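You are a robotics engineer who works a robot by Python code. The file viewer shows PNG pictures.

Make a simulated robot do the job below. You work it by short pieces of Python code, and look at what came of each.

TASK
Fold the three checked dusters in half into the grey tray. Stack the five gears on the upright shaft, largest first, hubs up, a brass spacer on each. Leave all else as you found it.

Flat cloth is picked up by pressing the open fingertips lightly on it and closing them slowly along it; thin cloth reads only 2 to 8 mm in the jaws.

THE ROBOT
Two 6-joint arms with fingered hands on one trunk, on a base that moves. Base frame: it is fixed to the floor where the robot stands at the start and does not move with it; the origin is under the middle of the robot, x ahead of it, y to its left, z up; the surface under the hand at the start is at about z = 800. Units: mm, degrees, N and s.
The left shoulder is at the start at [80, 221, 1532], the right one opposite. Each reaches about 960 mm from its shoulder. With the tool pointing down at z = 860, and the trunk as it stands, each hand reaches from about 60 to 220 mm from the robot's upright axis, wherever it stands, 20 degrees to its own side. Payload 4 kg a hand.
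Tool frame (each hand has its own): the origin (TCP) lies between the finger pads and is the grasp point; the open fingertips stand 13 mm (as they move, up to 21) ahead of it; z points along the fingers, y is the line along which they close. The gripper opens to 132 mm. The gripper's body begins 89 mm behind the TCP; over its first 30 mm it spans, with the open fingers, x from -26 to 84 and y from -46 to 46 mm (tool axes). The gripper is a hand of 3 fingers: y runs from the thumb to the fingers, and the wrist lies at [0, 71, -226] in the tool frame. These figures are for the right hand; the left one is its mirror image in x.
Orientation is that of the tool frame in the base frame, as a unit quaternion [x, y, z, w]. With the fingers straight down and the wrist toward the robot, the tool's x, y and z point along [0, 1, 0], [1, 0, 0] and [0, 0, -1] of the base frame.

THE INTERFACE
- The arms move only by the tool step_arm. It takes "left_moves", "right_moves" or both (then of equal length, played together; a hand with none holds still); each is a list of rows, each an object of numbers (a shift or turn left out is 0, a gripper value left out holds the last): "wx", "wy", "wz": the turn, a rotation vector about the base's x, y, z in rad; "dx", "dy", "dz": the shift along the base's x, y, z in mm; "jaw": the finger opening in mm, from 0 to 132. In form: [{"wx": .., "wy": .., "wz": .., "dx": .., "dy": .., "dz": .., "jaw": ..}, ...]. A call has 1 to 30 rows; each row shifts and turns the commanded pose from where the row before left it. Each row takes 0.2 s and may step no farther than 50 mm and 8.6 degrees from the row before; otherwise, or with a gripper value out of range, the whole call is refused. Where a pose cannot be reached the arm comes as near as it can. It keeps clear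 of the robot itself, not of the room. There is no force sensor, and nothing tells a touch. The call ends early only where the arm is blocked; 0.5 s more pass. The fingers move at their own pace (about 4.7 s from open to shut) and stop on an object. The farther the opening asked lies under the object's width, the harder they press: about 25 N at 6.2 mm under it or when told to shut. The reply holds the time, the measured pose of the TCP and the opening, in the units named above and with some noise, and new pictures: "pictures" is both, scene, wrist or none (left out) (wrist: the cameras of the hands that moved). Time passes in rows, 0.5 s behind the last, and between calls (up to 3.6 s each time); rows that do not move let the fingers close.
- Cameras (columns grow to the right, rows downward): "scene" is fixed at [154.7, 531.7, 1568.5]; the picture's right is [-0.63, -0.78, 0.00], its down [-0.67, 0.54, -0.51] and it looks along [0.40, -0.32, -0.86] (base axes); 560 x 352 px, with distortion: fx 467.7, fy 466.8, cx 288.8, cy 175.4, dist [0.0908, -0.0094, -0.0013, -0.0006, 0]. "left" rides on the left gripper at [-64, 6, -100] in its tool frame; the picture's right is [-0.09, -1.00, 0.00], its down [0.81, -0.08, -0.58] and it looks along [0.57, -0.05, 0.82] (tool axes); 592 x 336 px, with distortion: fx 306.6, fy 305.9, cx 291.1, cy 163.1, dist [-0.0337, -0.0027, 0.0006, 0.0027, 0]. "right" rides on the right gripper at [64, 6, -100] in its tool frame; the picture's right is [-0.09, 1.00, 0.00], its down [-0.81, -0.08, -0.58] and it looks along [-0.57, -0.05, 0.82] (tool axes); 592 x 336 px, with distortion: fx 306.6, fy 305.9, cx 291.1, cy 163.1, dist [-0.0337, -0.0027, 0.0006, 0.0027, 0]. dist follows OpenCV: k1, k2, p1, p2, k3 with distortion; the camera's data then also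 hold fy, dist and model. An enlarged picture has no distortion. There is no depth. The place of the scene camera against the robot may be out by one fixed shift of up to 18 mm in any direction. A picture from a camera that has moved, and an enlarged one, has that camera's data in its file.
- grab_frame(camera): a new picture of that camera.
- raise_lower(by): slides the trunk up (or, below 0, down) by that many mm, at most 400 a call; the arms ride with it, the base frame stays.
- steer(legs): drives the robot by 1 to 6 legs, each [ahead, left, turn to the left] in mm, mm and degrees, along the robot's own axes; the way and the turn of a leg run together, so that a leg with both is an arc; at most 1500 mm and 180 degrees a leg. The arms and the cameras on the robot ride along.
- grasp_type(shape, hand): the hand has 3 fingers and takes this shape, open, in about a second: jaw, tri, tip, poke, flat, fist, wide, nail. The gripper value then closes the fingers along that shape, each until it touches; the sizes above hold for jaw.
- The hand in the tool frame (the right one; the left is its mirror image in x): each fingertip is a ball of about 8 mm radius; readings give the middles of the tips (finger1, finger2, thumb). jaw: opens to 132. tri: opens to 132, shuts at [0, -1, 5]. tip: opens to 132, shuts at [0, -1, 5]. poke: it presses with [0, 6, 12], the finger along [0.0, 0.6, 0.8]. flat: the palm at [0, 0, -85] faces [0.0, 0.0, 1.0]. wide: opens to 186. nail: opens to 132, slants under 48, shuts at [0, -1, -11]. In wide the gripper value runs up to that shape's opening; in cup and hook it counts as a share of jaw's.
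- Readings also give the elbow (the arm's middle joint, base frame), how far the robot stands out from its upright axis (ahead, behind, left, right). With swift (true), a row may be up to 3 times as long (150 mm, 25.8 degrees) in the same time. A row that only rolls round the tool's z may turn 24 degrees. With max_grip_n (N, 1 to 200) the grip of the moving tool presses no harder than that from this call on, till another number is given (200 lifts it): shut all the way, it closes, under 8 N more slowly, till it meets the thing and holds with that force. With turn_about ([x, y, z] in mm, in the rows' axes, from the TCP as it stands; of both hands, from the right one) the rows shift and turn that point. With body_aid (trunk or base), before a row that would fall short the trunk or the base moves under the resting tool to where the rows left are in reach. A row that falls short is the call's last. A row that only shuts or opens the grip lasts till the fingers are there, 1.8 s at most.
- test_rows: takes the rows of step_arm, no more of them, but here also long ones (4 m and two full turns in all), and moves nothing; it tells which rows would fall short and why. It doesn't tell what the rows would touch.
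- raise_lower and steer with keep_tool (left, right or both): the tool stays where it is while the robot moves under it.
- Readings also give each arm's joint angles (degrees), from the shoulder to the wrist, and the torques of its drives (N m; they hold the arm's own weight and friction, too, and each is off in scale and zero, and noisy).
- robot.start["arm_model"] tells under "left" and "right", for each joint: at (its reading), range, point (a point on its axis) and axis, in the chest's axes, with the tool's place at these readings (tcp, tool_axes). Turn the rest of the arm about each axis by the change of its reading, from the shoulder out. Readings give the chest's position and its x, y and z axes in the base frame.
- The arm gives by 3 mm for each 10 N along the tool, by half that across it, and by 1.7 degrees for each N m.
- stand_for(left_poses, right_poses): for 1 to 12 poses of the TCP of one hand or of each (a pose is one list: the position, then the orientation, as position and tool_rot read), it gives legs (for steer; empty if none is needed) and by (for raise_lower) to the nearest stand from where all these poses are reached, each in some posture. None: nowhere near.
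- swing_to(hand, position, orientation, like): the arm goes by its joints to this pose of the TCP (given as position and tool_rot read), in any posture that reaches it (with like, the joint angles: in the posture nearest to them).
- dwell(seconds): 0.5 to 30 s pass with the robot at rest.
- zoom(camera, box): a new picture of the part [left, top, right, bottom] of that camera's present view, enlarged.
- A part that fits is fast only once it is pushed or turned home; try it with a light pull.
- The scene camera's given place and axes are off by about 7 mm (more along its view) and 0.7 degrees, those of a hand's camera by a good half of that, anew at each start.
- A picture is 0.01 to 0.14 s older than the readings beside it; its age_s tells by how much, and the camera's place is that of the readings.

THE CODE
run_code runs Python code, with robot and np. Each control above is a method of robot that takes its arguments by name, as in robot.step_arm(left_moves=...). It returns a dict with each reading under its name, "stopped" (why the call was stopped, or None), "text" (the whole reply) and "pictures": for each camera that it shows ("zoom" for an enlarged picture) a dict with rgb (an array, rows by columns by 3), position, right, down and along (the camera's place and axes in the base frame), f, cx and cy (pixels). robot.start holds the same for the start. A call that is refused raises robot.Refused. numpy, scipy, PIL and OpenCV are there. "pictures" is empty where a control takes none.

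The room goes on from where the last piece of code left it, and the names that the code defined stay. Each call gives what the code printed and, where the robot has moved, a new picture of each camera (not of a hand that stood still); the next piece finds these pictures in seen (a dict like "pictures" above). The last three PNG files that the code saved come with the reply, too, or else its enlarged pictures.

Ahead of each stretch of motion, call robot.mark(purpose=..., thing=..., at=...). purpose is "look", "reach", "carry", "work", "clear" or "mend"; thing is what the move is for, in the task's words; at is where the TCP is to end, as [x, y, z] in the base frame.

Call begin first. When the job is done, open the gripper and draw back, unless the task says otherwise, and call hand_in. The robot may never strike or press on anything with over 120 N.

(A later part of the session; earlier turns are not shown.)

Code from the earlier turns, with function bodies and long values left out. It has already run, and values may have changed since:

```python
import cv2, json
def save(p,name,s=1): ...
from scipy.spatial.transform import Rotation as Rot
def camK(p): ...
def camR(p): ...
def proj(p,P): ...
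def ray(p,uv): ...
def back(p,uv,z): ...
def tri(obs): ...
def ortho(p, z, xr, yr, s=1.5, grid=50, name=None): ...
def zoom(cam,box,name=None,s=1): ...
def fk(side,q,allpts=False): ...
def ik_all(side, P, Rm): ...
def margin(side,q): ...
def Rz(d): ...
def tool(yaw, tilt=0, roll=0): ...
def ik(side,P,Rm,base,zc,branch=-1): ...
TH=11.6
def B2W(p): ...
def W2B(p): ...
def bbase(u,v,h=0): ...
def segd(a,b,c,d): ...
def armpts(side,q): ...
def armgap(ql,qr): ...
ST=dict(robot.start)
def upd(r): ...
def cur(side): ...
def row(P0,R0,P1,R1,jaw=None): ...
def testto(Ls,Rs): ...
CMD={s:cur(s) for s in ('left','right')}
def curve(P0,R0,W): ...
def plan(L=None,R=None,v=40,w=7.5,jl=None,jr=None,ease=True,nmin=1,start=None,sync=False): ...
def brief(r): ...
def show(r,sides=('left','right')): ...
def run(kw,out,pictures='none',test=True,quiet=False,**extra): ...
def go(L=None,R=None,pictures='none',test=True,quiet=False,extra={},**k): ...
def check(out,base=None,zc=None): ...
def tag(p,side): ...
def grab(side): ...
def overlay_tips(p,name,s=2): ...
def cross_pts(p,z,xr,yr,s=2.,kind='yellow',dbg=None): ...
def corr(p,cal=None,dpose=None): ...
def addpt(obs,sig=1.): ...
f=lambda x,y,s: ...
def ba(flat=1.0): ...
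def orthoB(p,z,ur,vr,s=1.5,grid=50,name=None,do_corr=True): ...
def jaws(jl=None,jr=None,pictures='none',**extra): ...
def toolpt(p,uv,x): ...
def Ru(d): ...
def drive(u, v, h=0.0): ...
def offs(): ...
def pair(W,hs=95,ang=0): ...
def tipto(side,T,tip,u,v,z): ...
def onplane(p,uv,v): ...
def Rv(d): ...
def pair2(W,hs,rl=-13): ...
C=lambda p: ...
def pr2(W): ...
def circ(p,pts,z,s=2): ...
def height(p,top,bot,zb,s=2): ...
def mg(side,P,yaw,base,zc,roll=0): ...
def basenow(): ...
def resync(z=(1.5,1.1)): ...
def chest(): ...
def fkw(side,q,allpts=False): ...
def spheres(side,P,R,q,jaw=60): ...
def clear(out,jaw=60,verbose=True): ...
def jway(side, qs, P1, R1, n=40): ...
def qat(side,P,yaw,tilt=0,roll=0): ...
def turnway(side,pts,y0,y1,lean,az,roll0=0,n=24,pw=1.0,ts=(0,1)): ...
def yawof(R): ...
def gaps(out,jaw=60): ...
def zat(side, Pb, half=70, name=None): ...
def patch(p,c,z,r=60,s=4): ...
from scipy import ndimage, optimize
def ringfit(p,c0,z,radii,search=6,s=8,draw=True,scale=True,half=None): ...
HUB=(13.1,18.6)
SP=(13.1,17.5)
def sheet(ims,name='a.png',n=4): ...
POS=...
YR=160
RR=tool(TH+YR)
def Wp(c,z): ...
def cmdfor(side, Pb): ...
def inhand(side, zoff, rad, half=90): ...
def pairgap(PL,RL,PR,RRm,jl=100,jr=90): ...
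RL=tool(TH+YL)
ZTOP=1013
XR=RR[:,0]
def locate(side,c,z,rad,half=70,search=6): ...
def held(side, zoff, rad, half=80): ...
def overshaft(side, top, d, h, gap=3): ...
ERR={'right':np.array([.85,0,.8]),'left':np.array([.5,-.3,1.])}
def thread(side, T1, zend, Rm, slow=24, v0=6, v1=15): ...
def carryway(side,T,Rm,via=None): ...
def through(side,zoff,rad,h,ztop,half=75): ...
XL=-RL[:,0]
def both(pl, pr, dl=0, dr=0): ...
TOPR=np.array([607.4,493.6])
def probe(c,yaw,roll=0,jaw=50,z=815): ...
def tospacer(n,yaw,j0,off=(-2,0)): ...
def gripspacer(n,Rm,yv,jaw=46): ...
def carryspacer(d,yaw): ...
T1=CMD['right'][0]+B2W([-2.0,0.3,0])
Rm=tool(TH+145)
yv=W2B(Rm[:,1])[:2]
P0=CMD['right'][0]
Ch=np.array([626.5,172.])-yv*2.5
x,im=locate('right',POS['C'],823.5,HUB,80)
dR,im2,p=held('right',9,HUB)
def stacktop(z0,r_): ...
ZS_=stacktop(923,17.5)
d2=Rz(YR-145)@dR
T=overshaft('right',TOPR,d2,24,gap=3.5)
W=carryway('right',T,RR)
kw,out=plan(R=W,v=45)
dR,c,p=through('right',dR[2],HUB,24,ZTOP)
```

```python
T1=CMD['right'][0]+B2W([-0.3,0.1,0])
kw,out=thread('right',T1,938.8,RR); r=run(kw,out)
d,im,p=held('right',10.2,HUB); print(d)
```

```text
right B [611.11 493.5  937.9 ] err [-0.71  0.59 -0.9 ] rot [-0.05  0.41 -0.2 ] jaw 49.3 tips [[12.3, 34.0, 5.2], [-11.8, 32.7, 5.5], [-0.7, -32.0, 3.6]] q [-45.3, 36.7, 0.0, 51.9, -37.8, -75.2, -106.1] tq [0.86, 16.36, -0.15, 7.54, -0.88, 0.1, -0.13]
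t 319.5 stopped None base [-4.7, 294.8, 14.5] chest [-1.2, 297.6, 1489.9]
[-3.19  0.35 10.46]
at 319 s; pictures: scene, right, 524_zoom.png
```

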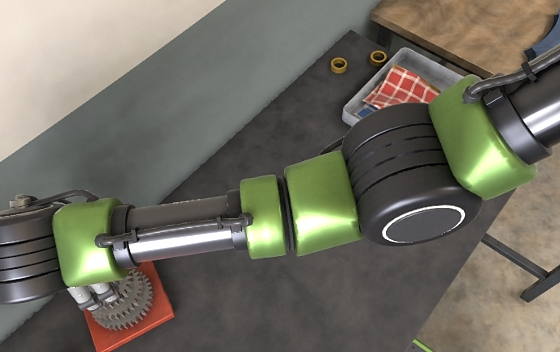

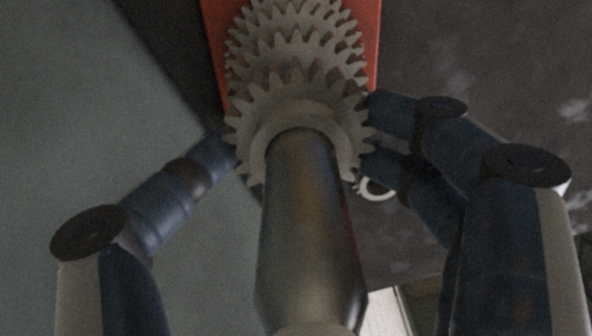

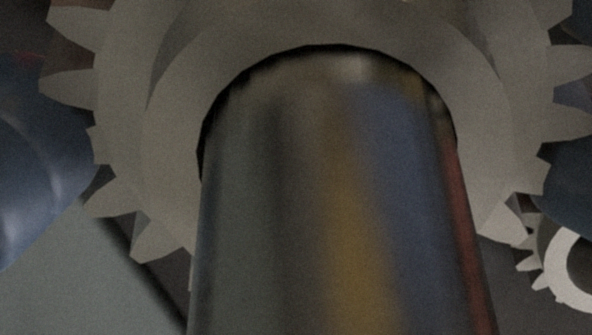

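```python
robot.mark(purpose='clear',thing='fourth gear',at=[float(x) for x in CMD['right'][0]])
r=jaws(jr=[74])
def tospacer(n,yaw,j0,off=(-2,2.5),rise=18,hov=850):
    Rm=tool(TH+yaw); yv=W2B(Rm[:,1])[:2]; h=np.array(POS[n])+off-yv*2.5; P0=CMD['right'][0]
    mid=(W2B(P0+XR*50)[:2]+h)/2; mid[0]=min(mid[0],605)
    W=[(P0+XR*12+[0,0,rise*.7],RR),(P0+XR*55+[0,0,rise],RR),(Wp(mid,max(905,(P0[2]+890)/2)),tool(TH+(YR+yaw)/2-6)),(Wp(h+[-9 if h[0]>630 else 3,30],hov+16),Rm),(Wp(h,hov)+ERR['right'],Rm)]
    kw,out=plan(R=W,v=48,jr=lambda t:j0+(50-j0)*np.clip((t-.25)/.5,0,1)); clear(out,52,False)
    robot.mark(purpose='reach',thing='brass spacer',at=[float(x) for x in Wp(h,815)])
    return kw,out,Rm,yv
kw,out,Rm,yv=tospacer('S4',114,74); r=run(kw,out)
x,im=locate('right',POS['S4'],812.5,SP,search=8)
p=grab('right'); im2=orthoB(p,799.5,(560,760),(-280,-80),s=2,grid=20); sheet([im,np.clip(im2*1.6,0,255).astype(np.uint8)])
```

```text
right B [610.78 493.36 937.8 ] err [-1.01  0.39 -1.  ] rot [-0.05  0.41 -0.2 ] jaw 71.7 tips [[11.8, 43.6, 5.5], [-12.4, 45.0, 4.7], [-0.1, -46.1, 4.6]] q [-45.3, 36.7, 0.0, 51.9, -37.9, -75.2, -106.1] tq [-0.76, 15.49, -0.52, 7.01, -0.51, 0.1, -0.03]
t 320.6 stopped None base [-4.7, 294.8, 14.5] chest [-1.1, 297.3, 1489.9]
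right n 17 joint 29 wall 13 shaft 7 lowest 838
arm gap 73
right B [ 657.54 -152.12  849.8 ] err [-0.58 -0.04 -1.2 ] rot [0.11 0.04 0.15] jaw 50.3 tips [[12.2, 33.4, 5.0], [-11.9, 32.1, 4.7], [0.4, -34.0, 3.3]] q [21.3, 21.1, 0.0, 62.3, -33.4, -58.6, -121.2] tq [-1.05, 11.69, -0.66, 6.8, -0.49, 0.26, 0.02]
t 325.1 stopped None base [-4.7, 294.8, 14.5] chest [-0.5, 294.9, 1489.9]
found [ 655.76 -147.98] scale 0.998
at 325 s; pictures: scene, right, a.png
```

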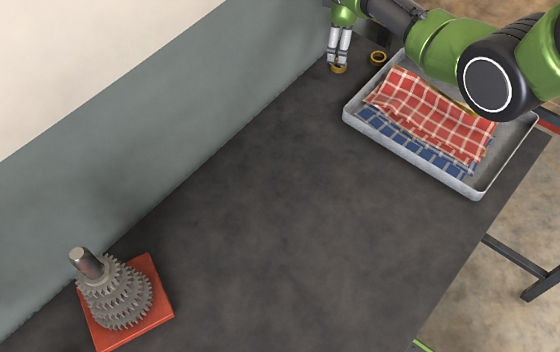

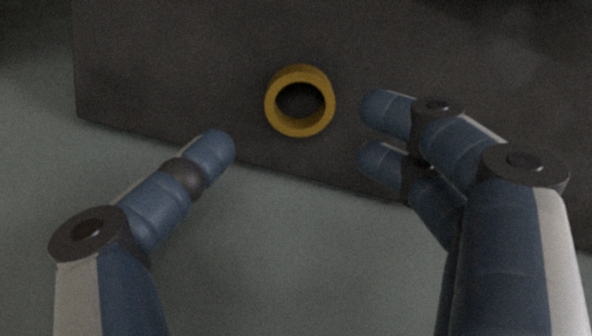

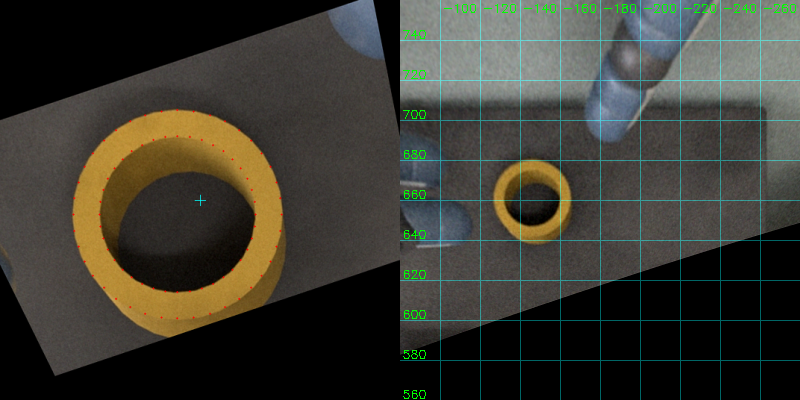

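```python
dR=gripspacer('S4',Rm,yv)
assert 26<ST['right_grip_width']<33 and abs(dR[2])<3
ZH=stacktop(947,18.6); print('hub top',ZH)
(kw,out),T,dR=carryspacer(dR*[.75,.75,1],114); clear(out,32,False)
robot.mark(purpose='carry',thing='brass spacer onto the shaft',at=[float(T[0]),float(T[1]),962.])
r=run(kw,out)
dR,c,p=through('right',dR[2],SP,13,ZTOP)
```

```text
found [ 655.76 -147.98] scale 0.998
right B [ 657.79 -149.93  815.1 ] err [ 0.35  0.49 -0.7 ] rot [0.11 0.04 0.15] jaw 44.9 tips [[12.0, 29.6, 4.6], [-11.7, 31.1, 5.2], [-1.0, -31.6, 4.3]] q [21.1, 23.2, 0.0, 53.2, -36.3, -52.9, -116.1] tq [-0.63, 11.96, -0.67, 6.16, -0.49, 0.32, 0.03]
t 326.4 stopped None base [-4.7, 294.8, 14.5] chest [-0.3, 295.0, 1489.9]
right B [ 657.26 -150.02  814.4 ] err [-0.15  0.29 -1.4 ] rot [0.11 0.04 0.15] jaw 28.2 tips [[11.9, 22.1, 4.7], [-12.5, 21.0, 5.0], [-0.1, -20.5, 2.9]] q [21.1, 23.1, 0.0, 53.1, -36.3, -52.7, -116.0] tq [-0.65, 11.78, -0.39, 6.74, -0.42, 0.14, -0.05]
t 327.8 stopped None base [-4.7, 294.8, 14.5] chest [-0.4, 295.0, 1489.9]
in hand [-2.39  3.83 -1.32]
hub top 947.75
right n 22 joint 22 wall 14 shaft 9 lowest 802
arm gap 109
right B [ 611.23  493.58 1030.8 ] err [-0.73  1.17 -1.02] rot [-0.07  0.09 -0.04] jaw 27.9 tips [[11.9, 22.1, 4.7], [-12.1, 20.3, 4.9], [-0.4, -20.9, 2.8]] q [-45.4, 36.5, 0.0, 67.7, -36.7, -87.4, -115.7] tq [0.01, 15.19, 0.05, 7.46, -0.54, 0.09, -0.08]
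t 333.2 stopped None base [-4.7, 294.8, 14.5] chest [-1.0, 297.5, 1489.9]
in hand [-3.2   0.92 -0.78] bore [ 608.03  494.5  1030.02] underside over tip 4.0
at 333 s; pictures: scene, right, st.png, a.png
```

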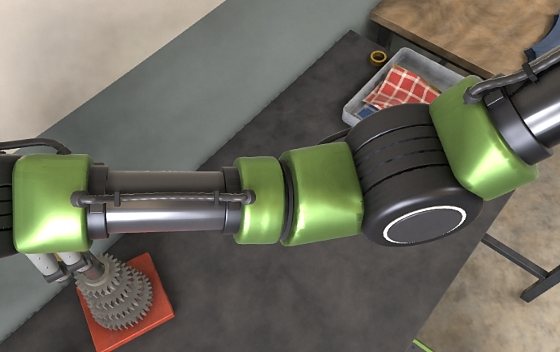

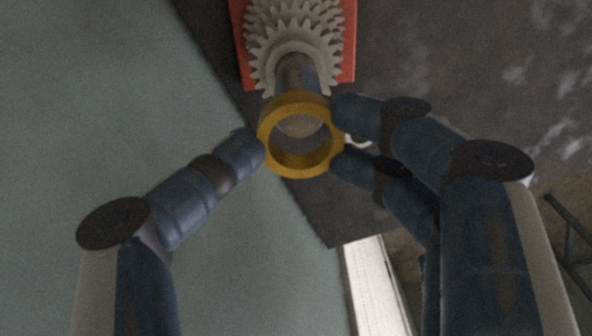

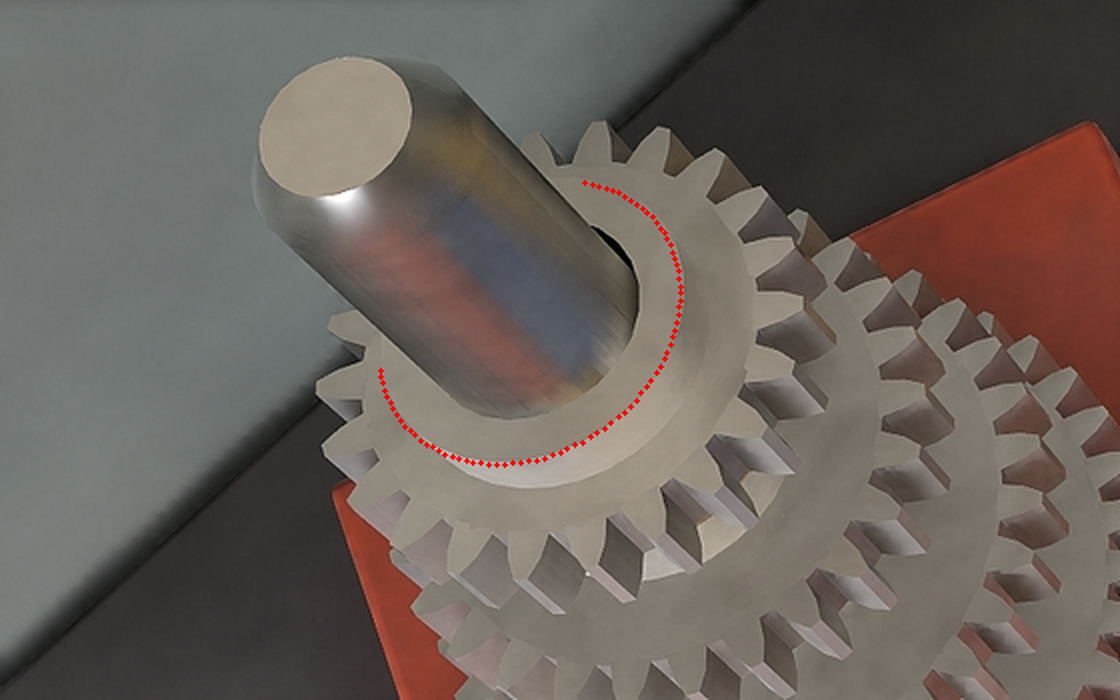

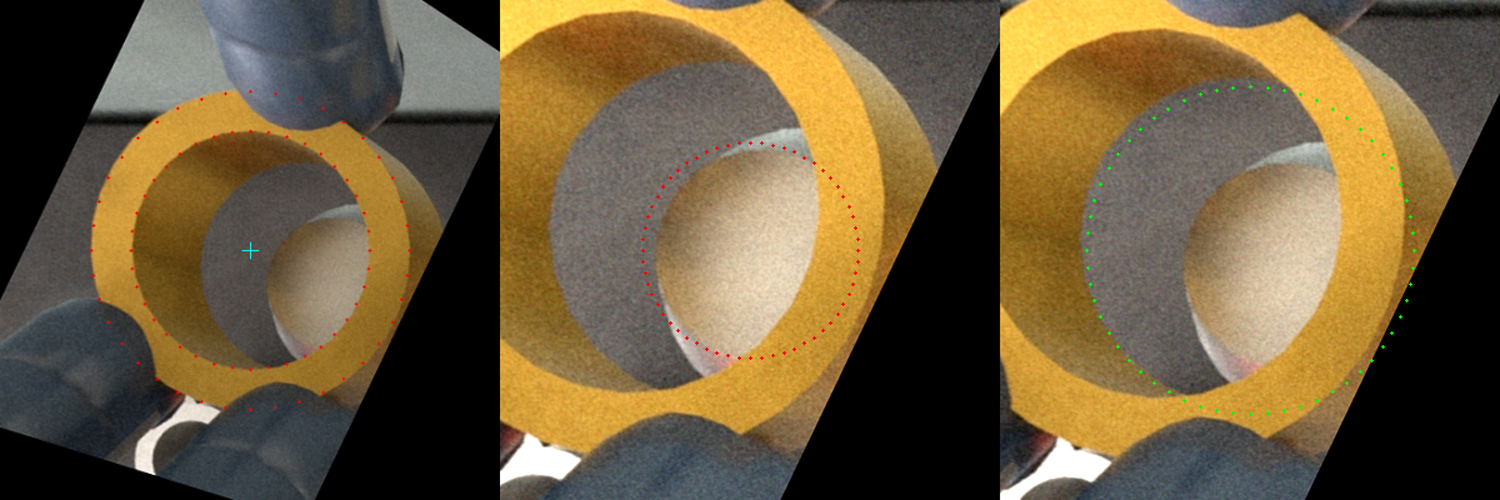

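```python
T1=CMD['right'][0]+B2W([-0.8,-1.2,0])
kw,out=thread('right',T1,963,RR); r=run(kw,out)
```

```text
right B [610.95 492.2  962.6 ] err [-0.19  1.11 -0.4 ] rot [ 0.01  0.16 -0.04] jaw 27.5 tips [[11.8, 20.9, 5.2], [-12.1, 20.3, 4.9], [-0.4, -20.9, 2.8]] q [-45.3, 35.7, 0.0, 57.7, -37.4, -78.7, -109.2] tq [0.67, 13.74, -0.23, 6.31, -0.97, -0.13, -0.19]
t 335.4 stopped None base [-4.7, 294.8, 14.5] chest [-1.3, 297.8, 1489.9]
at 335 s; pictures: scene, right
```

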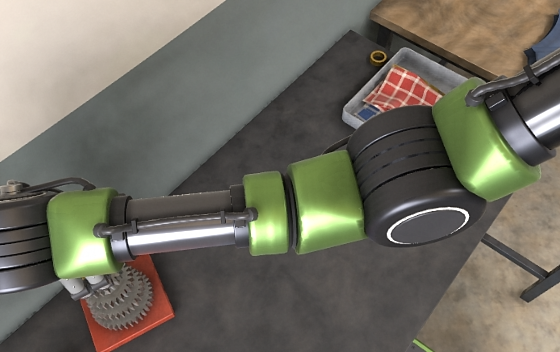

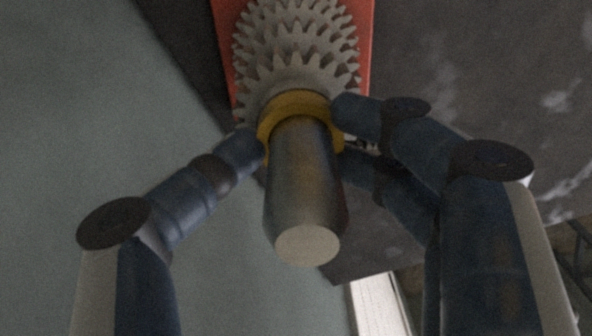

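```python
ZS5=zat('scene',[600,-226,815],40,'t.png'); x,im=ringfit(ZS5,POS['S5'],812.5,SP,search=8); print(x)
im2=orthoB(ZS5,835,(520,680),(-300,-140),s=2.5,grid=20); im3=orthoB(ZS5,799.5,(520,680),(-300,-140),s=2.5,grid=20); sheet([im,im2,im3])
for y in (70,80,85,90,95): print(y,probe(x[:2],y,jaw=46))
xe,ime=locate('left',POS['E'],823.5,HUB,50)
```

```text
[ 602.33 -224.1     1.  ]
70 (38, 22, 15, 9)
80 (43, 34, 15, 16)
85 (46, 40, 15, 15)
90 (48, 46, 15, 11)
95 (50, 52, 15, 7)
found [590.43 625.61] scale 1.003
at 335 s; pictures: t.png, a.png
```

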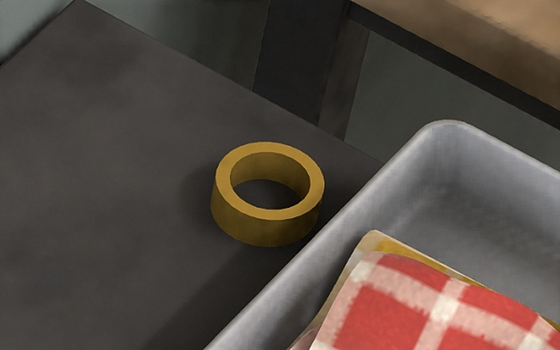

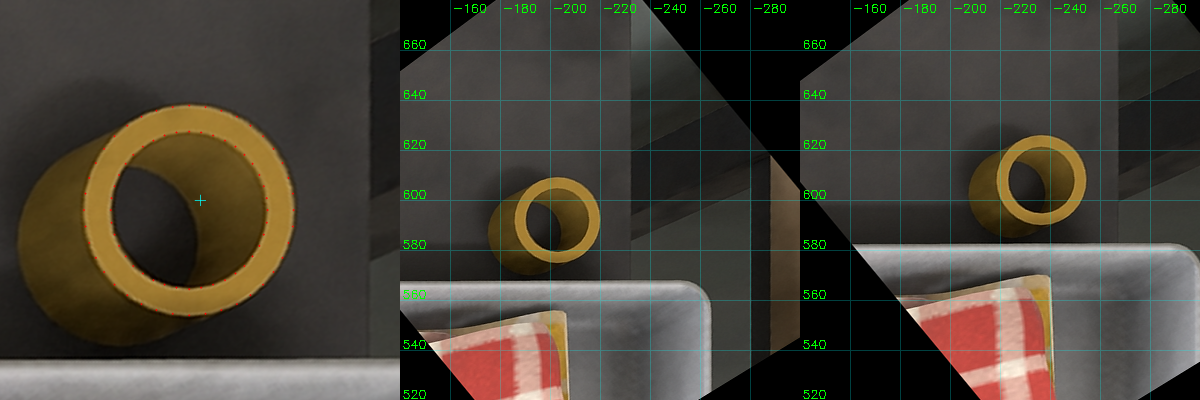

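```python
POS['S5']=(602.3,-224.1)
robot.mark(purpose='clear',thing='brass spacer',at=[float(x) for x in CMD['right'][0]])
r=jaws(jr=[54])
kwr,outr,Rm5,yv5=tospacer('S5',84,54,off=(-1.5,4),rise=10,hov=860)
yl=W2B(RL[:,1])[:2]; Eh=np.array([590.4,625.6])-yl*2.5
pl=plan(L=[(Wp(Eh+[-8,22],872),RL),(Wp(Eh,858)+ERR['left'],RL)],v=25,jl=72)
kw,out=both(pl,(kwr,outr),dl=5); clear(out,72,False); gaps(out)
robot.mark(purpose='reach',thing='smallest gear and the last brass spacer',at=[float(x) for x in Wp(Eh,815)])
r=run(kw,out)
x5,im=locate('right',POS['S5'],812.5,SP,search=8); xe,ime=locate('left',POS['E'],823.5,HUB,70)
ZS_=stacktop(960,17.5); print('stack top',ZS_); sheet([im,ime])
```

```text
right B [610.47 490.87 962.  ] err [-0.39 -0.29 -1.  ] rot [-0.07  0.09 -0.04] jaw 53.0 tips [[11.6, 35.5, 4.8], [-11.9, 34.6, 4.7], [-0.3, -35.3, 3.3]] q [-45.3, 35.5, 0.0, 57.9, -37.4, -78.8, -109.2] tq [-0.72, 14.82, -0.46, 7.22, -0.43, 0.15, -0.01]
t 336.6 stopped None base [-4.7, 294.8, 14.5] chest [-1.2, 297.3, 1489.9]
right n 18 joint 23 wall 34 shaft 12 lowest 848
arm gap 81
left n 18 joint 18 wall 69 shaft 52 lowest 846
right n 18 joint 23 wall 34 shaft 22 lowest 848
arm gap 81
[(81, 15, 15), (92, 15, 15), (115, 15, 15), (144, 19, 15), (178, 19, 15), (214, 17, 15), (242, 16, 17), (259, 16, 17), (274, 16, 17), (288, 16, 17), (302, 16, 17), (308, 16, 16), (315, 16, 16), (325, 16, 16), (338, 16, 16), (357, 16, 16), (377, 16, 16), (391, 16, 16), (397, 16, 16)]
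left B [592.67 626.93 858.3 ] err [ 0.26 -0.14 -0.7 ] rot [-0.11  0.03  0.16] jaw 71.1 tips [[-11.6, 44.0, 4.9], [11.8, 42.5, 4.8], [-0.2, -44.3, 4.1]] q [5.3, 6.9, 0.0, 83.2, -29.1, -61.6, -130.5] tq [-0.19, 10.99, -0.56, 8.07, -0.16, 0.42, -0.02]
right B [ 601.78 -223.37  860.4 ] err [ 0.27 -0.12 -0.6 ] rot [-0.13  0.22 -0.1 ] jaw 49.6 tips [[11.9, 33.0, 4.9], [-11.5, 34.3, 5.1], [-0.1, -34.0, 4.3]] q [28.8, 22.1, 0.0, 62.6, -39.2, -73.3, -102.0] tq [-1.05, 11.08, -0.13, 7.16, -0.5, 0.01, 0.01]
t 341.5 stopped None base [-4.7, 294.8, 14.5] chest [-0.3, 294.4, 1489.9]
found [ 601.09 -219.84] scale 1.000
found [589.76 626.83] scale 1.005
stack top 959.5
at 342 s; pictures: scene, right, left, st.png, a.png
```

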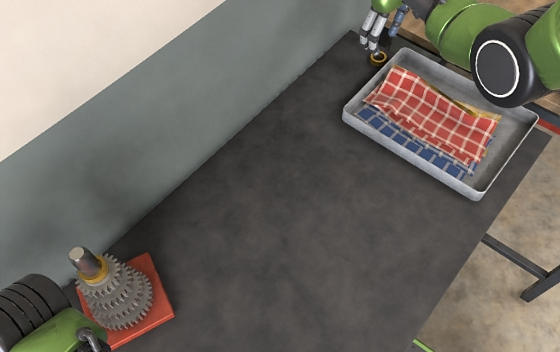

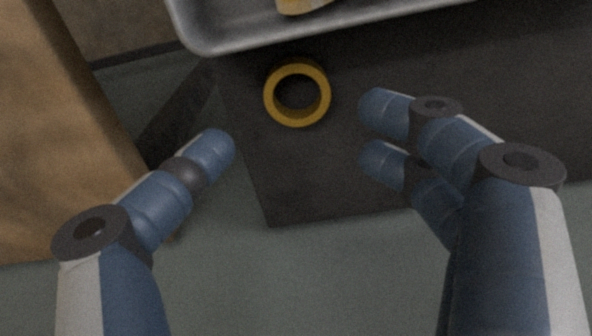

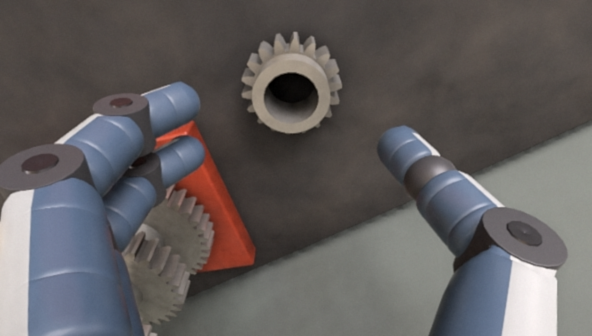

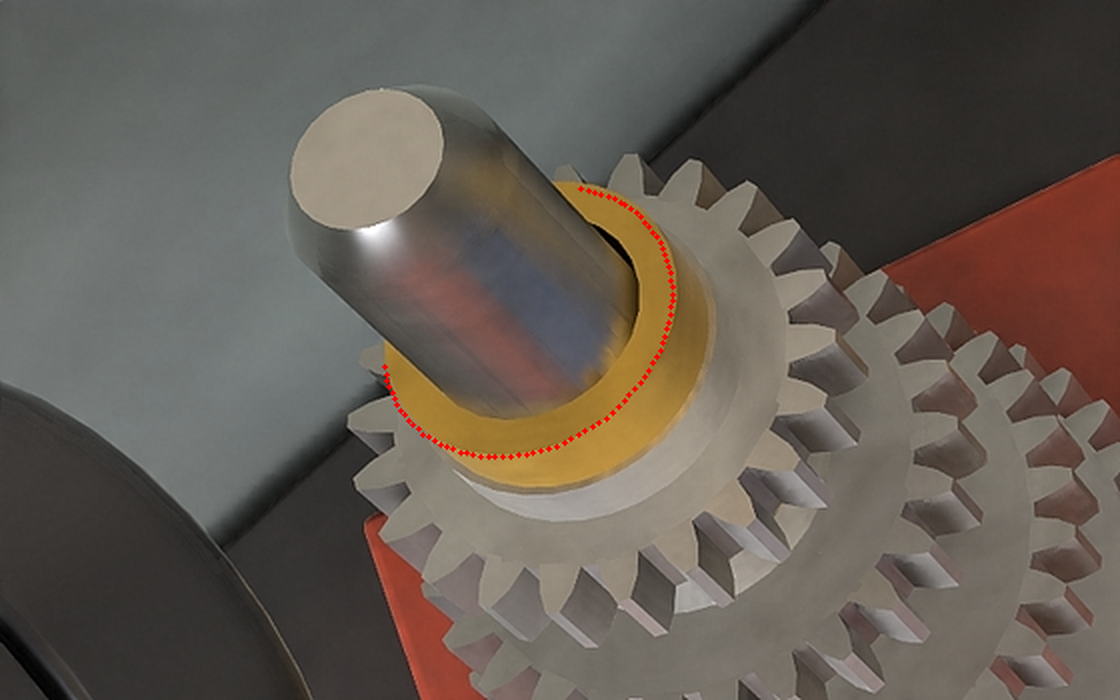

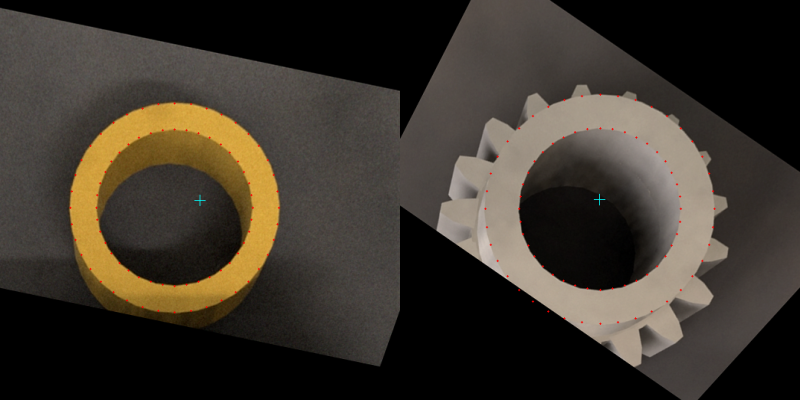

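```python
cl=xe[:2]+[3.3,1.0]; cr=x5[:2]-yv5*3
kw,out=plan(L=[(cmdfor('left',[cl[0],cl[1],814.6]),RL)],R=[(cmdfor('right',[cr[0],cr[1],814.6]),Rm5)],v=16,jl=62,jr=46); clear(out,62,False)
r=run(kw,out); r=jaws(jl=[22],jr=[15])
dL,imL,p=held('left',9.7,HUB); dR,imR,p=held('right',-1,SP); print(dL,dR); sheet([imL,imR])
```

```text
left n 4 joint 41 wall 69 shaft 31 lowest 802
right n 4 joint 42 wall 40 shaft 513 lowest 802
arm gap 396
left B [593.02 627.68 815.2 ] err [ 0.27 -0.3  -0.1 ] rot [-0.22  0.06  0.16] jaw 61.9 tips [[-11.7, 38.9, 5.2], [11.7, 39.0, 4.7], [-0.2, -39.6, 3.4]] q [5.4, 8.3, 0.0, 74.3, -31.5, -54.9, -126.1] tq [-0.76, 10.94, -0.67, 7.84, -0.33, 0.41, 0.07]
right B [ 600.86 -222.87  814.9 ] err [ 0.36 -0.15 -0.3 ] rot [-0.02  0.34 -0.1 ] jaw 45.9 tips [[12.0, 30.4, 6.0], [-12.0, 31.1, 4.9], [0.3, -31.4, 3.8]] q [28.8, 24.7, 0.0, 50.7, -41.4, -66.2, -95.7] tq [0.15, 11.73, -0.23, 6.42, -0.5, 0.16, 0.02]
t 342.8 stopped None base [-4.7, 294.8, 14.5] chest [-0.2, 294.4, 1490.0]
left B [592.71 627.64 814.5 ] err [-0.03 -0.4  -0.8 ] rot [-0.22  0.06  0.16] jaw 40.5 tips [[-12.0, 30.5, 4.8], [12.7, 26.5, 4.8], [0.5, -26.5, 4.1]] q [5.4, 8.2, 0.0, 74.2, -31.5, -54.9, -126.0] tq [-0.39, 11.31, -0.18, 8.47, -0.39, 0.29, -0.02]
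right B [ 600.78 -222.75  814.3 ] err [ 0.26 -0.05 -0.9 ] rot [-0.01  0.23 -0.1 ] jaw 27.9 tips [[12.0, 21.9, 5.0], [-11.4, 20.9, 4.9], [-0.6, -19.7, 3.8]] q [28.8, 24.7, 0.0, 50.6, -41.5, -66.2, -95.6] tq [-0.52, 12.0, -0.12, 6.58, -0.56, -0.03, -0.03]
t 344.0 stopped None base [-4.7, 294.8, 14.5] chest [-0.1, 294.3, 1489.9]
[-4.55 -1.45 10.79] [ 0.71  4.49 -1.02]
at 344 s; pictures: scene, right, left, a.png
```

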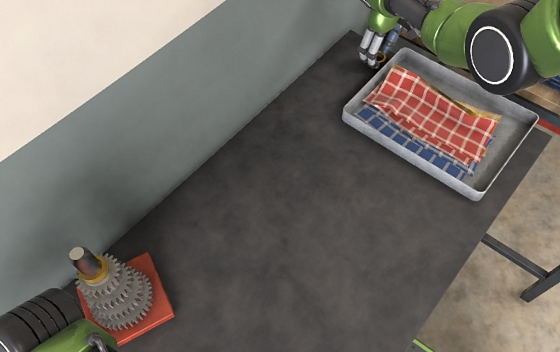

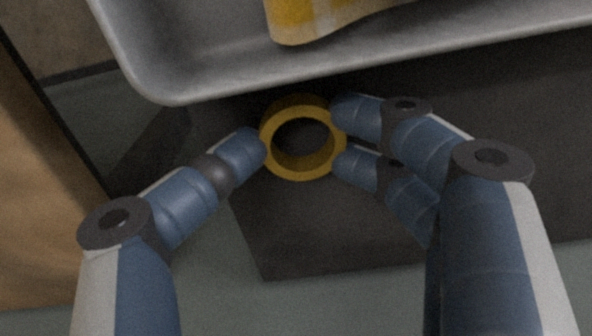

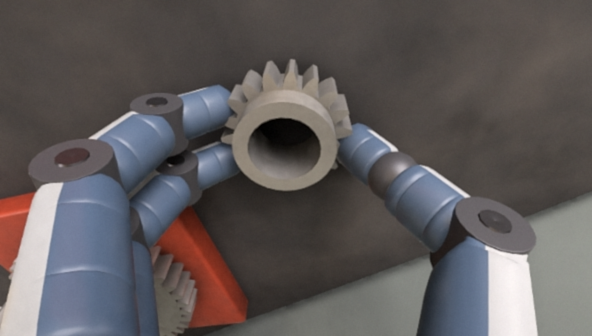

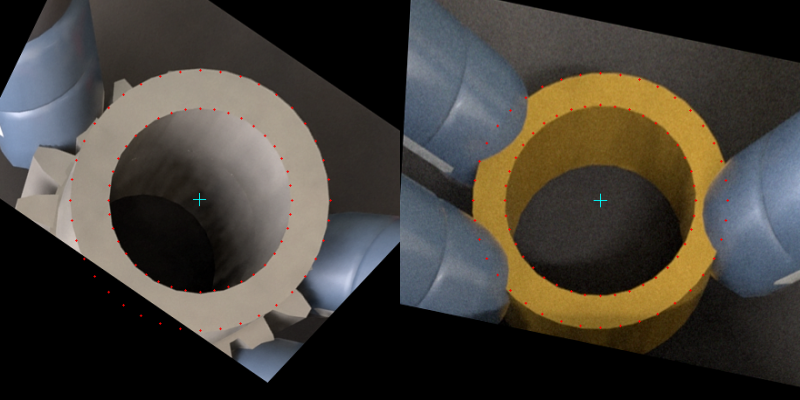

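```python
ERR['left']=np.array([-.2,.4,.5])
T=overshaft('left',[608.7,490.6],dL,24,gap=4.5); a=W2B(CMD['left'][0])
kw,out=plan(L=carryway('left',T,RL,via=[np.array([595,608,985.])]),v=38); clear(out,42)
robot.mark(purpose='carry',thing='smallest gear onto the shaft',at=[float(T[0]),float(T[1]),975.])
r=run(kw,out)
dL,c,p=through('left',dL[2],HUB,24,1014)
```

```text
left n 12 joint 20 wall 48 shaft 13 lowest 802
   shaft [31, 34, 43, 63, 64, 59, 53, 48, 35, 21, 17, 18, 13]
   low [802, 811, 830, 861, 896, 930, 961, 989, 1017, 1030, 1029, 1026, 1018]
arm gap 346
left B [ 613.11  492.27 1030.4 ] err [ 0.02 -0.21 -0.81] rot [-0.08  0.14  0.16] jaw 40.1 tips [[-12.0, 30.5, 4.8], [12.7, 26.5, 4.8], [-0.6, -27.9, 3.1]] q [-12.5, 13.7, 0.0, 103.6, -33.7, -93.6, -129.7] tq [-0.67, 12.49, -0.43, 8.81, -0.26, 0.47, 0.03]
t 346.9 stopped None base [-4.7, 294.8, 14.5] chest [0.3, 294.1, 1489.9]
in hand [-4.62 -1.25 11.05] bore [ 608.49  491.02 1041.45] underside over tip 3.5
at 347 s; pictures: scene, left, a.png
```

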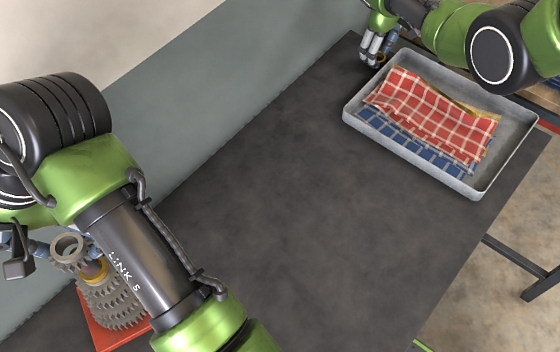

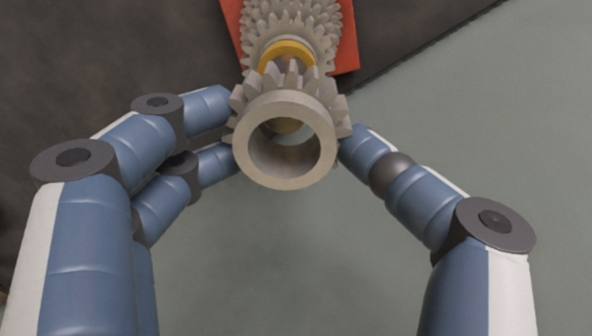

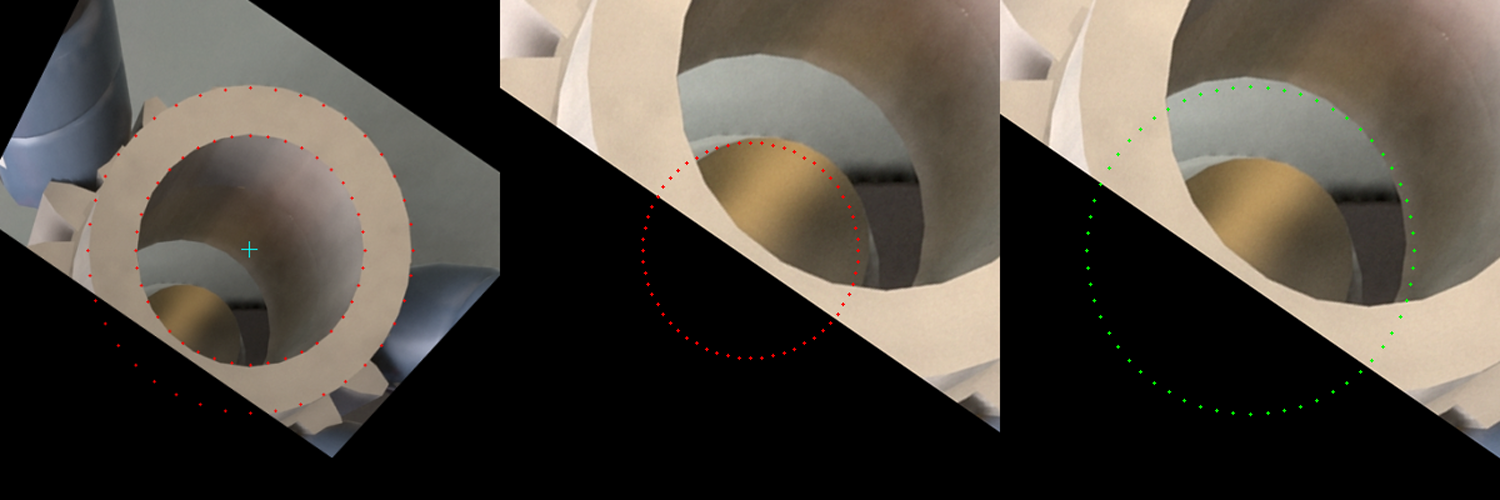

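```python
RL2=Rot.from_rotvec(B2W([-0.025,0.033,0])*.7).as_matrix()@RL
T1=CMD['left'][0]+B2W([0,-1.2,0])
kw,out=thread('left',T1,975.3,RL2); print(out['left'][0][:,2]); r=run(kw,out)
d,im,p=held('left',11,HUB); print(d, W2B(cur('left')[0])+d)
```

```text
[1031.21 1028.71 1023.71 1017.71 1011.71 1002.71  990.71  981.3   975.3 ]
left B [613.14 490.94 974.8 ] err [ 0.08 -0.33 -0.5 ] rot [-0.03 -0.06  0.16] jaw 40.1 tips [[-11.7, 28.7, 5.3], [12.7, 26.5, 4.8], [-0.6, -27.9, 3.1]] q [-12.0, 11.9, 0.0, 96.6, -32.5, -87.1, -125.4] tq [-0.39, 11.78, -0.74, 9.03, -0.66, 0.1, -0.15]
t 349.4 stopped None base [-4.7, 294.8, 14.5] chest [0.4, 293.8, 1489.9]
[-3.85 -1.02 11.1 ] [609.29 489.92 985.9 ]
at 349 s; pictures: scene, left, 580_zoom.png
```

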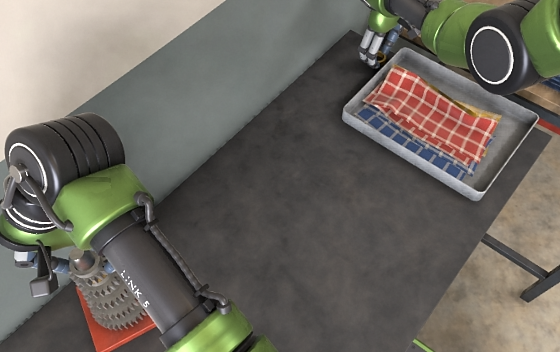

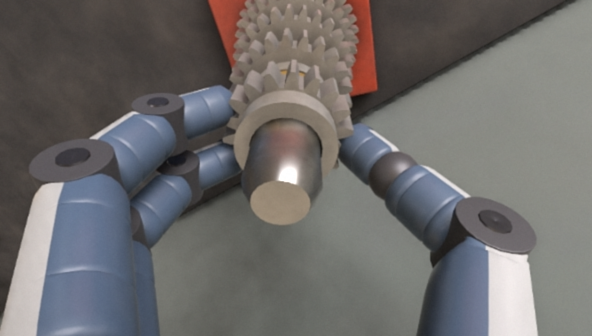

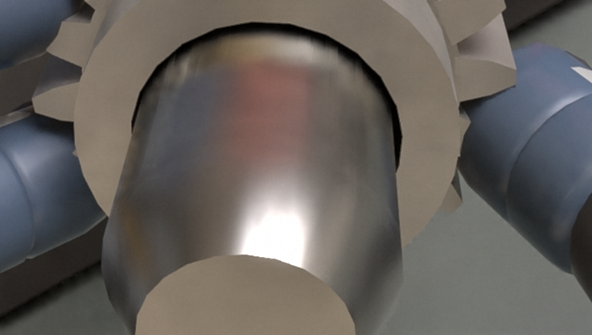

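```python
robot.mark(purpose='clear',thing='smallest gear',at=[float(x) for x in Wp((470,740),985)])
r=jaws(jl=[64])
P0=CMD['left'][0]
pl=plan(L=[(P0+XL*10+[0,0,14],RL2),(P0+XL*55+[0,0,20],RL),(Wp((470,740),985),tool(TH-118))],v=36)
pr,T,dR2=carryspacer(dR*[.75,.75,1],84)
kw,out=both(pl,pr); clear(out,50,False); gaps(out); print(W2B(out['right'][0][:7]))
robot.mark(purpose='carry',thing='brass spacer onto the shaft',at=[float(T[0]),float(T[1]),999.])
r=run(kw,out)
dR,c,p=through('right',dR[2],SP,13,ZTOP)
```

```text
left B [612.79 491.72 974.2 ] err [-0.42  0.37 -1.1 ] rot [0.   0.05 0.05] jaw 62.6 tips [[-11.9, 40.0, 5.0], [11.6, 39.3, 5.3], [0.4, -40.4, 4.2]] q [-11.9, 11.9, 0.0, 96.5, -32.5, -87.0, -125.4] tq [-0.75, 12.45, -0.24, 8.17, -0.3, 0.27, 0.06]
t 350.6 stopped None base [-4.7, 294.8, 14.5] chest [0.1, 293.9, 1489.9]
left n 24 joint 23 wall 47 shaft 10 lowest 962
right n 24 joint 21 wall 33 shaft 15 lowest 802
arm gap 75
[(349, 17, 16), (348, 17, 16), (349, 17, 16), (351, 17, 16), (347, 17, 16), (339, 17, 16), (331, 17, 16), (325, 16, 16), (317, 16, 16), (310, 16, 16), (305, 16, 16), (301, 16, 16), (296, 16, 16), (289, 16, 17), (278, 16, 17), (266, 16, 17), (253, 16, 17), (240, 16, 17), (213, 15, 15), (184, 15, 15), (155, 15, 15), (126, 15, 15), (97, 15, 15), (82, 15, 15), (75, 15, 15)]
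[[ 600.53 -222.66  815.2 ]
 [ 601.02 -222.74  826.26]
 [ 601.5  -222.71  849.09]
 [ 601.53 -216.57  869.12]
 [ 601.37 -191.18  885.03]
 [ 601.08 -152.61  897.67]
 [ 600.69 -108.09  908.49]]
left B [469.25 739.85 984.2 ] err [-0.7  -0.29 -0.8 ] rot [-0.02 -0.11 -0.04] jaw 62.9 tips [[-11.9, 40.0, 5.0], [11.6, 39.3, 5.3], [-0.6, -40.8, 3.9]] q [24.9, -2.8, 0.0, 115.7, -21.6, -78.8, -147.9] tq [-0.73, 7.13, -0.08, 8.04, -0.13, 0.5, 0.09]
right B [ 611.46  491.69 1030.3 ] err [-0.08  0.02 -1.22] rot [-0.07  0.09  0.12] jaw 27.9 tips [[12.5, 20.0, 4.6], [-11.1, 19.8, 3.6], [0.0, -20.6, 4.2]] q [-45.2, 36.3, 0.0, 67.9, -36.6, -87.3, -115.8] tq [-0.38, 15.11, -0.09, 7.34, -0.5, 0.28, -0.08]
t 356.8 stopped None base [-4.7, 294.8, 14.5] chest [-1.4, 297.0, 1489.9]
in hand [-2.17  2.11 -1.3 ] bore [ 609.28  493.8  1029.  ] underside over tip 3.0
at 357 s; pictures: scene, right, left, a.png
```

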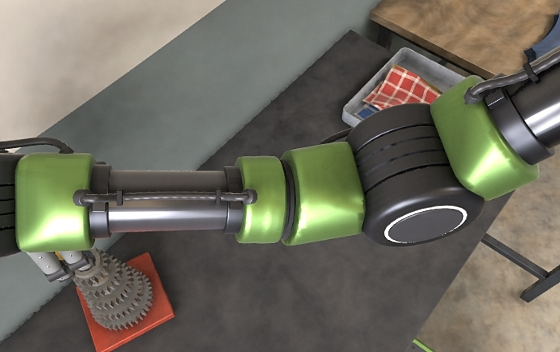

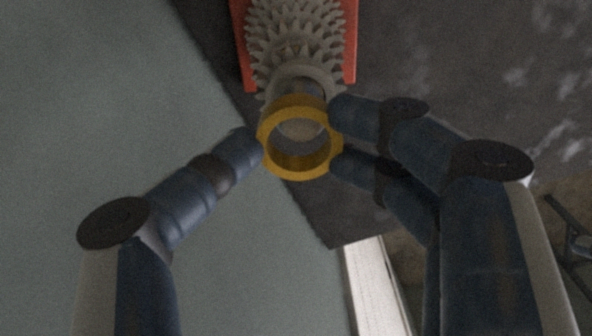

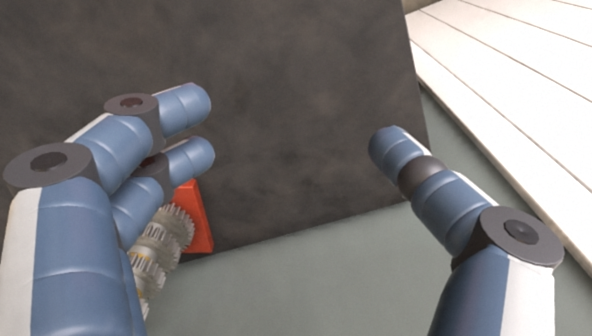

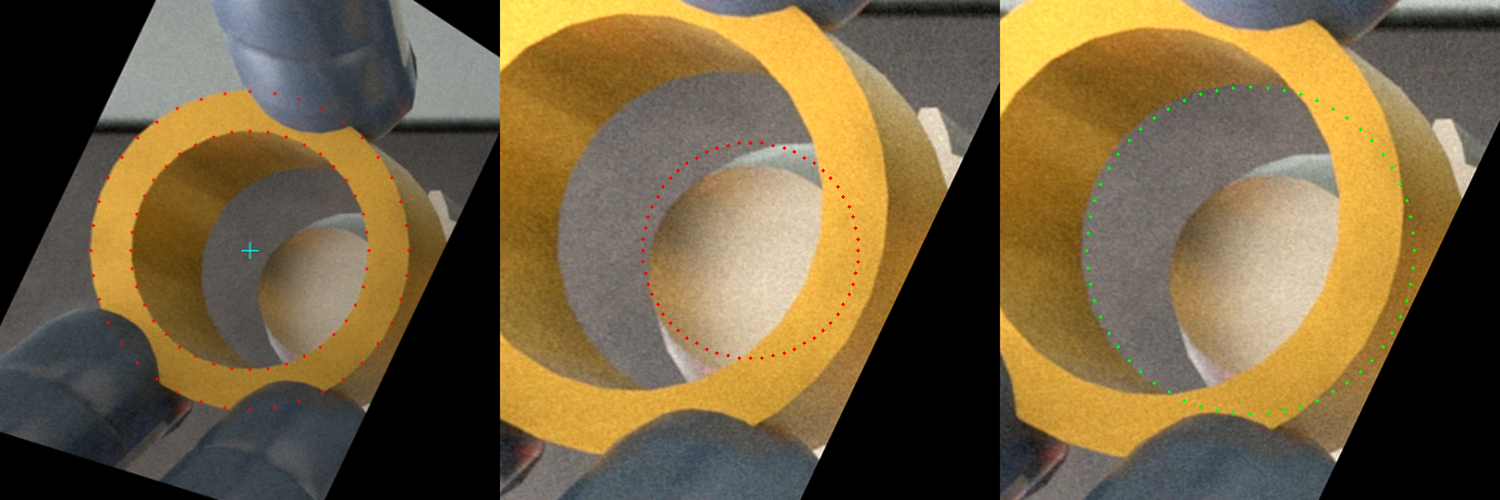

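```python
T1=CMD['right'][0]+B2W([-1.9,-0.6,0])
kw,out=thread('right',T1,1000.2,RR); print(out['right'][0][:,2]); clear(out,30,False); r=run(kw,out)
d,im,p=held('right',-1.3,SP); print(d, W2B(cur('right')[0])+d)
```

```text
[1031.52 1029.02 1024.02 1018.02 1012.02 1003.02 1000.2 ]
right n 6 joint 28 wall 33 shaft 2 lowest 987
arm gap 71
right B [609.55 491.37 999.5 ] err [-0.14  0.29 -0.7 ] rot [ 0.01  0.16 -0.04] jaw 27.9 tips [[12.5, 20.0, 4.6], [-11.1, 19.8, 3.6], [0.0, -20.6, 4.2]] q [-45.3, 35.4, 0.0, 64.3, -36.9, -83.8, -113.0] tq [-0.66, 13.95, -0.52, 6.54, -0.61, -0.07, -0.15]
t 358.4 stopped None base [-4.7, 294.8, 14.5] chest [-1.3, 297.3, 1489.9]
[-2.04  2.17 -1.03] [607.51 493.54 998.47]
at 358 s; pictures: scene, right, 591_zoom.png
```

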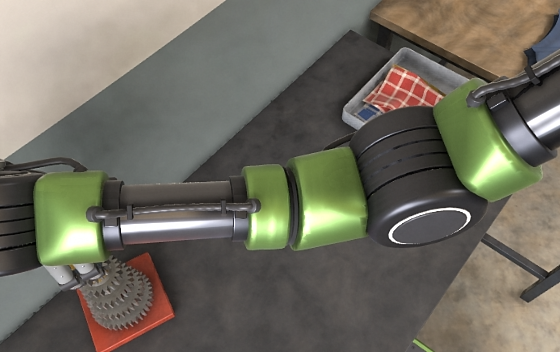

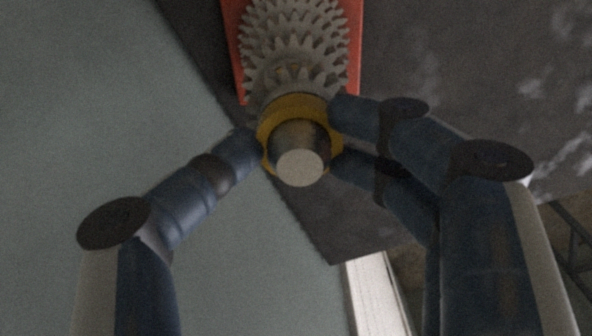

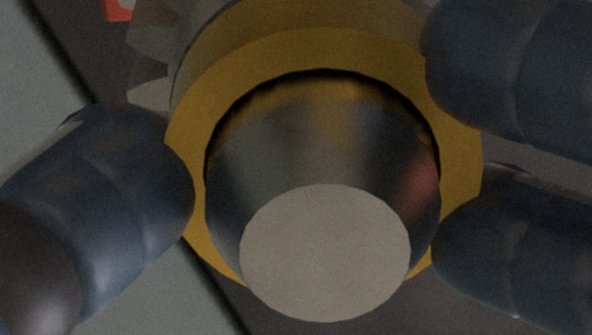

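```python
PE=Wp((500,280),1060)
robot.mark(purpose='clear',thing='brass spacer',at=[float(x) for x in PE])
r=jaws(jr=[56])
P0=CMD['right'][0]
kw,out=plan(R=[(P0+XR*8+[0,0,16],RR),(P0+XR*50+[0,0,38],RR),(PE,tool(TH+152))],v=36,jr=lambda t:56+24*t); clear(out,60,False); r=run(kw,out)
pr_=zat('right',[608,494,905],130,'r.png'); pl_=zat('left',[608,494,900],110,'l.png')
print('stack top',stacktop(997,17.5))
x,im=ringfit(zat('scene',[611,495.5,1005],32),(611,495.5),1012,(8.6,)); print('tip',x)
```

```text
right B [610.16 490.84 999.2 ] err [ 0.56 -0.11 -1.  ] rot [-0.07  0.09  0.12] jaw 55.4 tips [[12.5, 35.3, 5.6], [-12.7, 35.4, 5.3], [0.1, -37.1, 3.7]] q [-45.3, 35.5, 0.0, 64.1, -36.9, -83.7, -113.0] tq [-0.91, 14.98, -0.22, 7.5, -0.58, 0.14, -0.05]
t 359.8 stopped None base [-4.7, 294.8, 14.5] chest [-1.4, 297.1, 1489.9]
right n 10 joint 11 wall 35 shaft 17 lowest 987
arm gap 71
right B [ 500.15  279.64 1059.  ] err [ 0.21 -0.32 -1.  ] rot [ 0.21  0.3  -0.11] jaw 78.2 tips [[12.3, 47.8, 4.9], [-12.6, 47.7, 5.9], [-0.5, -48.9, 4.0]] q [-36.6, 5.6, 0.0, 119.4, -37.4, -103.9, -128.7] tq [-0.73, 7.59, -0.48, 6.19, -0.42, 0.29, -0.08]
t 362.8 stopped None base [-4.7, 294.8, 14.5] chest [-1.9, 295.9, 1489.9]
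stack top 994.25
tip [611.1  495.21   1.  ]
at 363 s; pictures: scene, right, r.png, l.png, st.png
```

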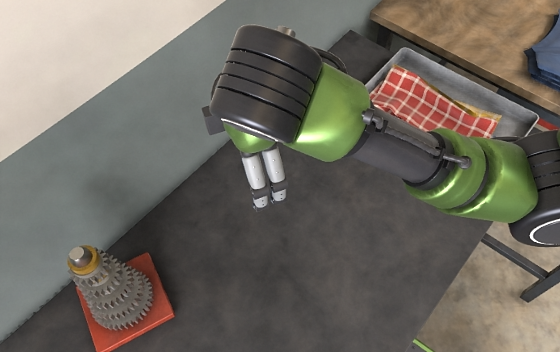

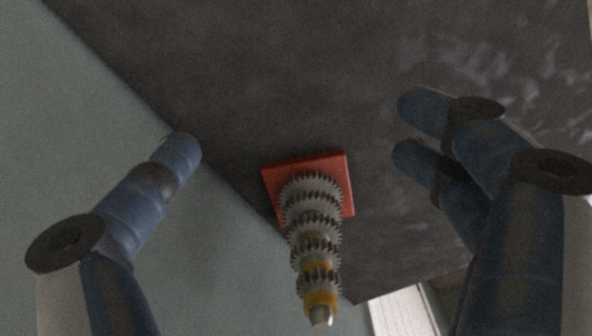

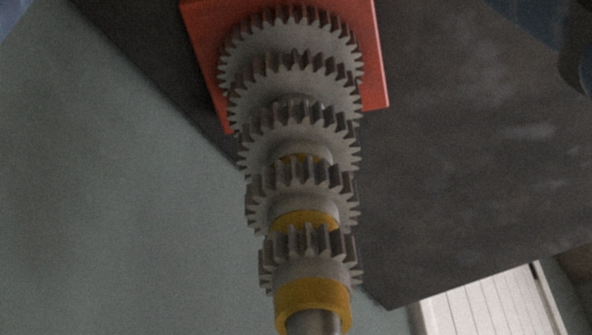

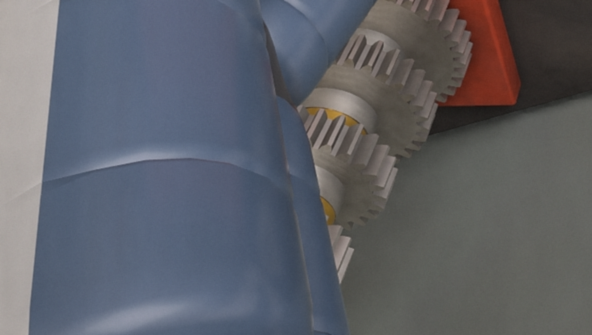

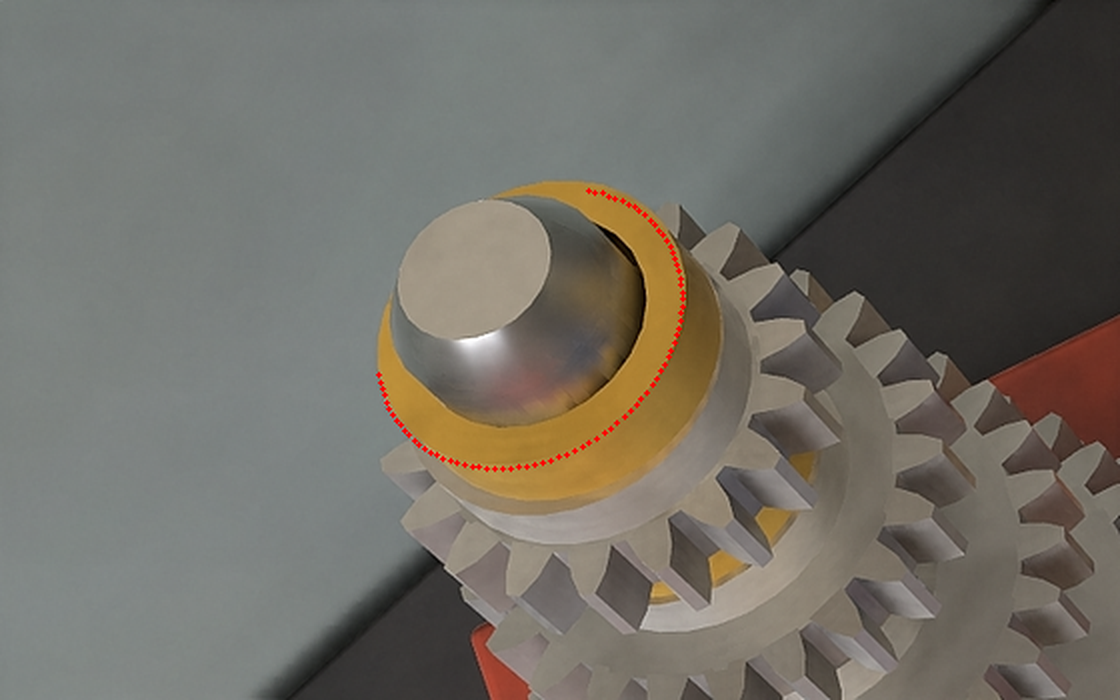

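```python
p=zoom('scene',[350,30,560,162],'t.png',2)
print(ST['left_grip_width'],ST['right_grip_width'],W2B(cur('left')[0]),W2B(cur('right')[0]))
```

```text
62.9 78.2 [469.23 739.76 984.3 ] [ 500.15  279.64 1059.  ]
at 363 s; pictures: t.png
```

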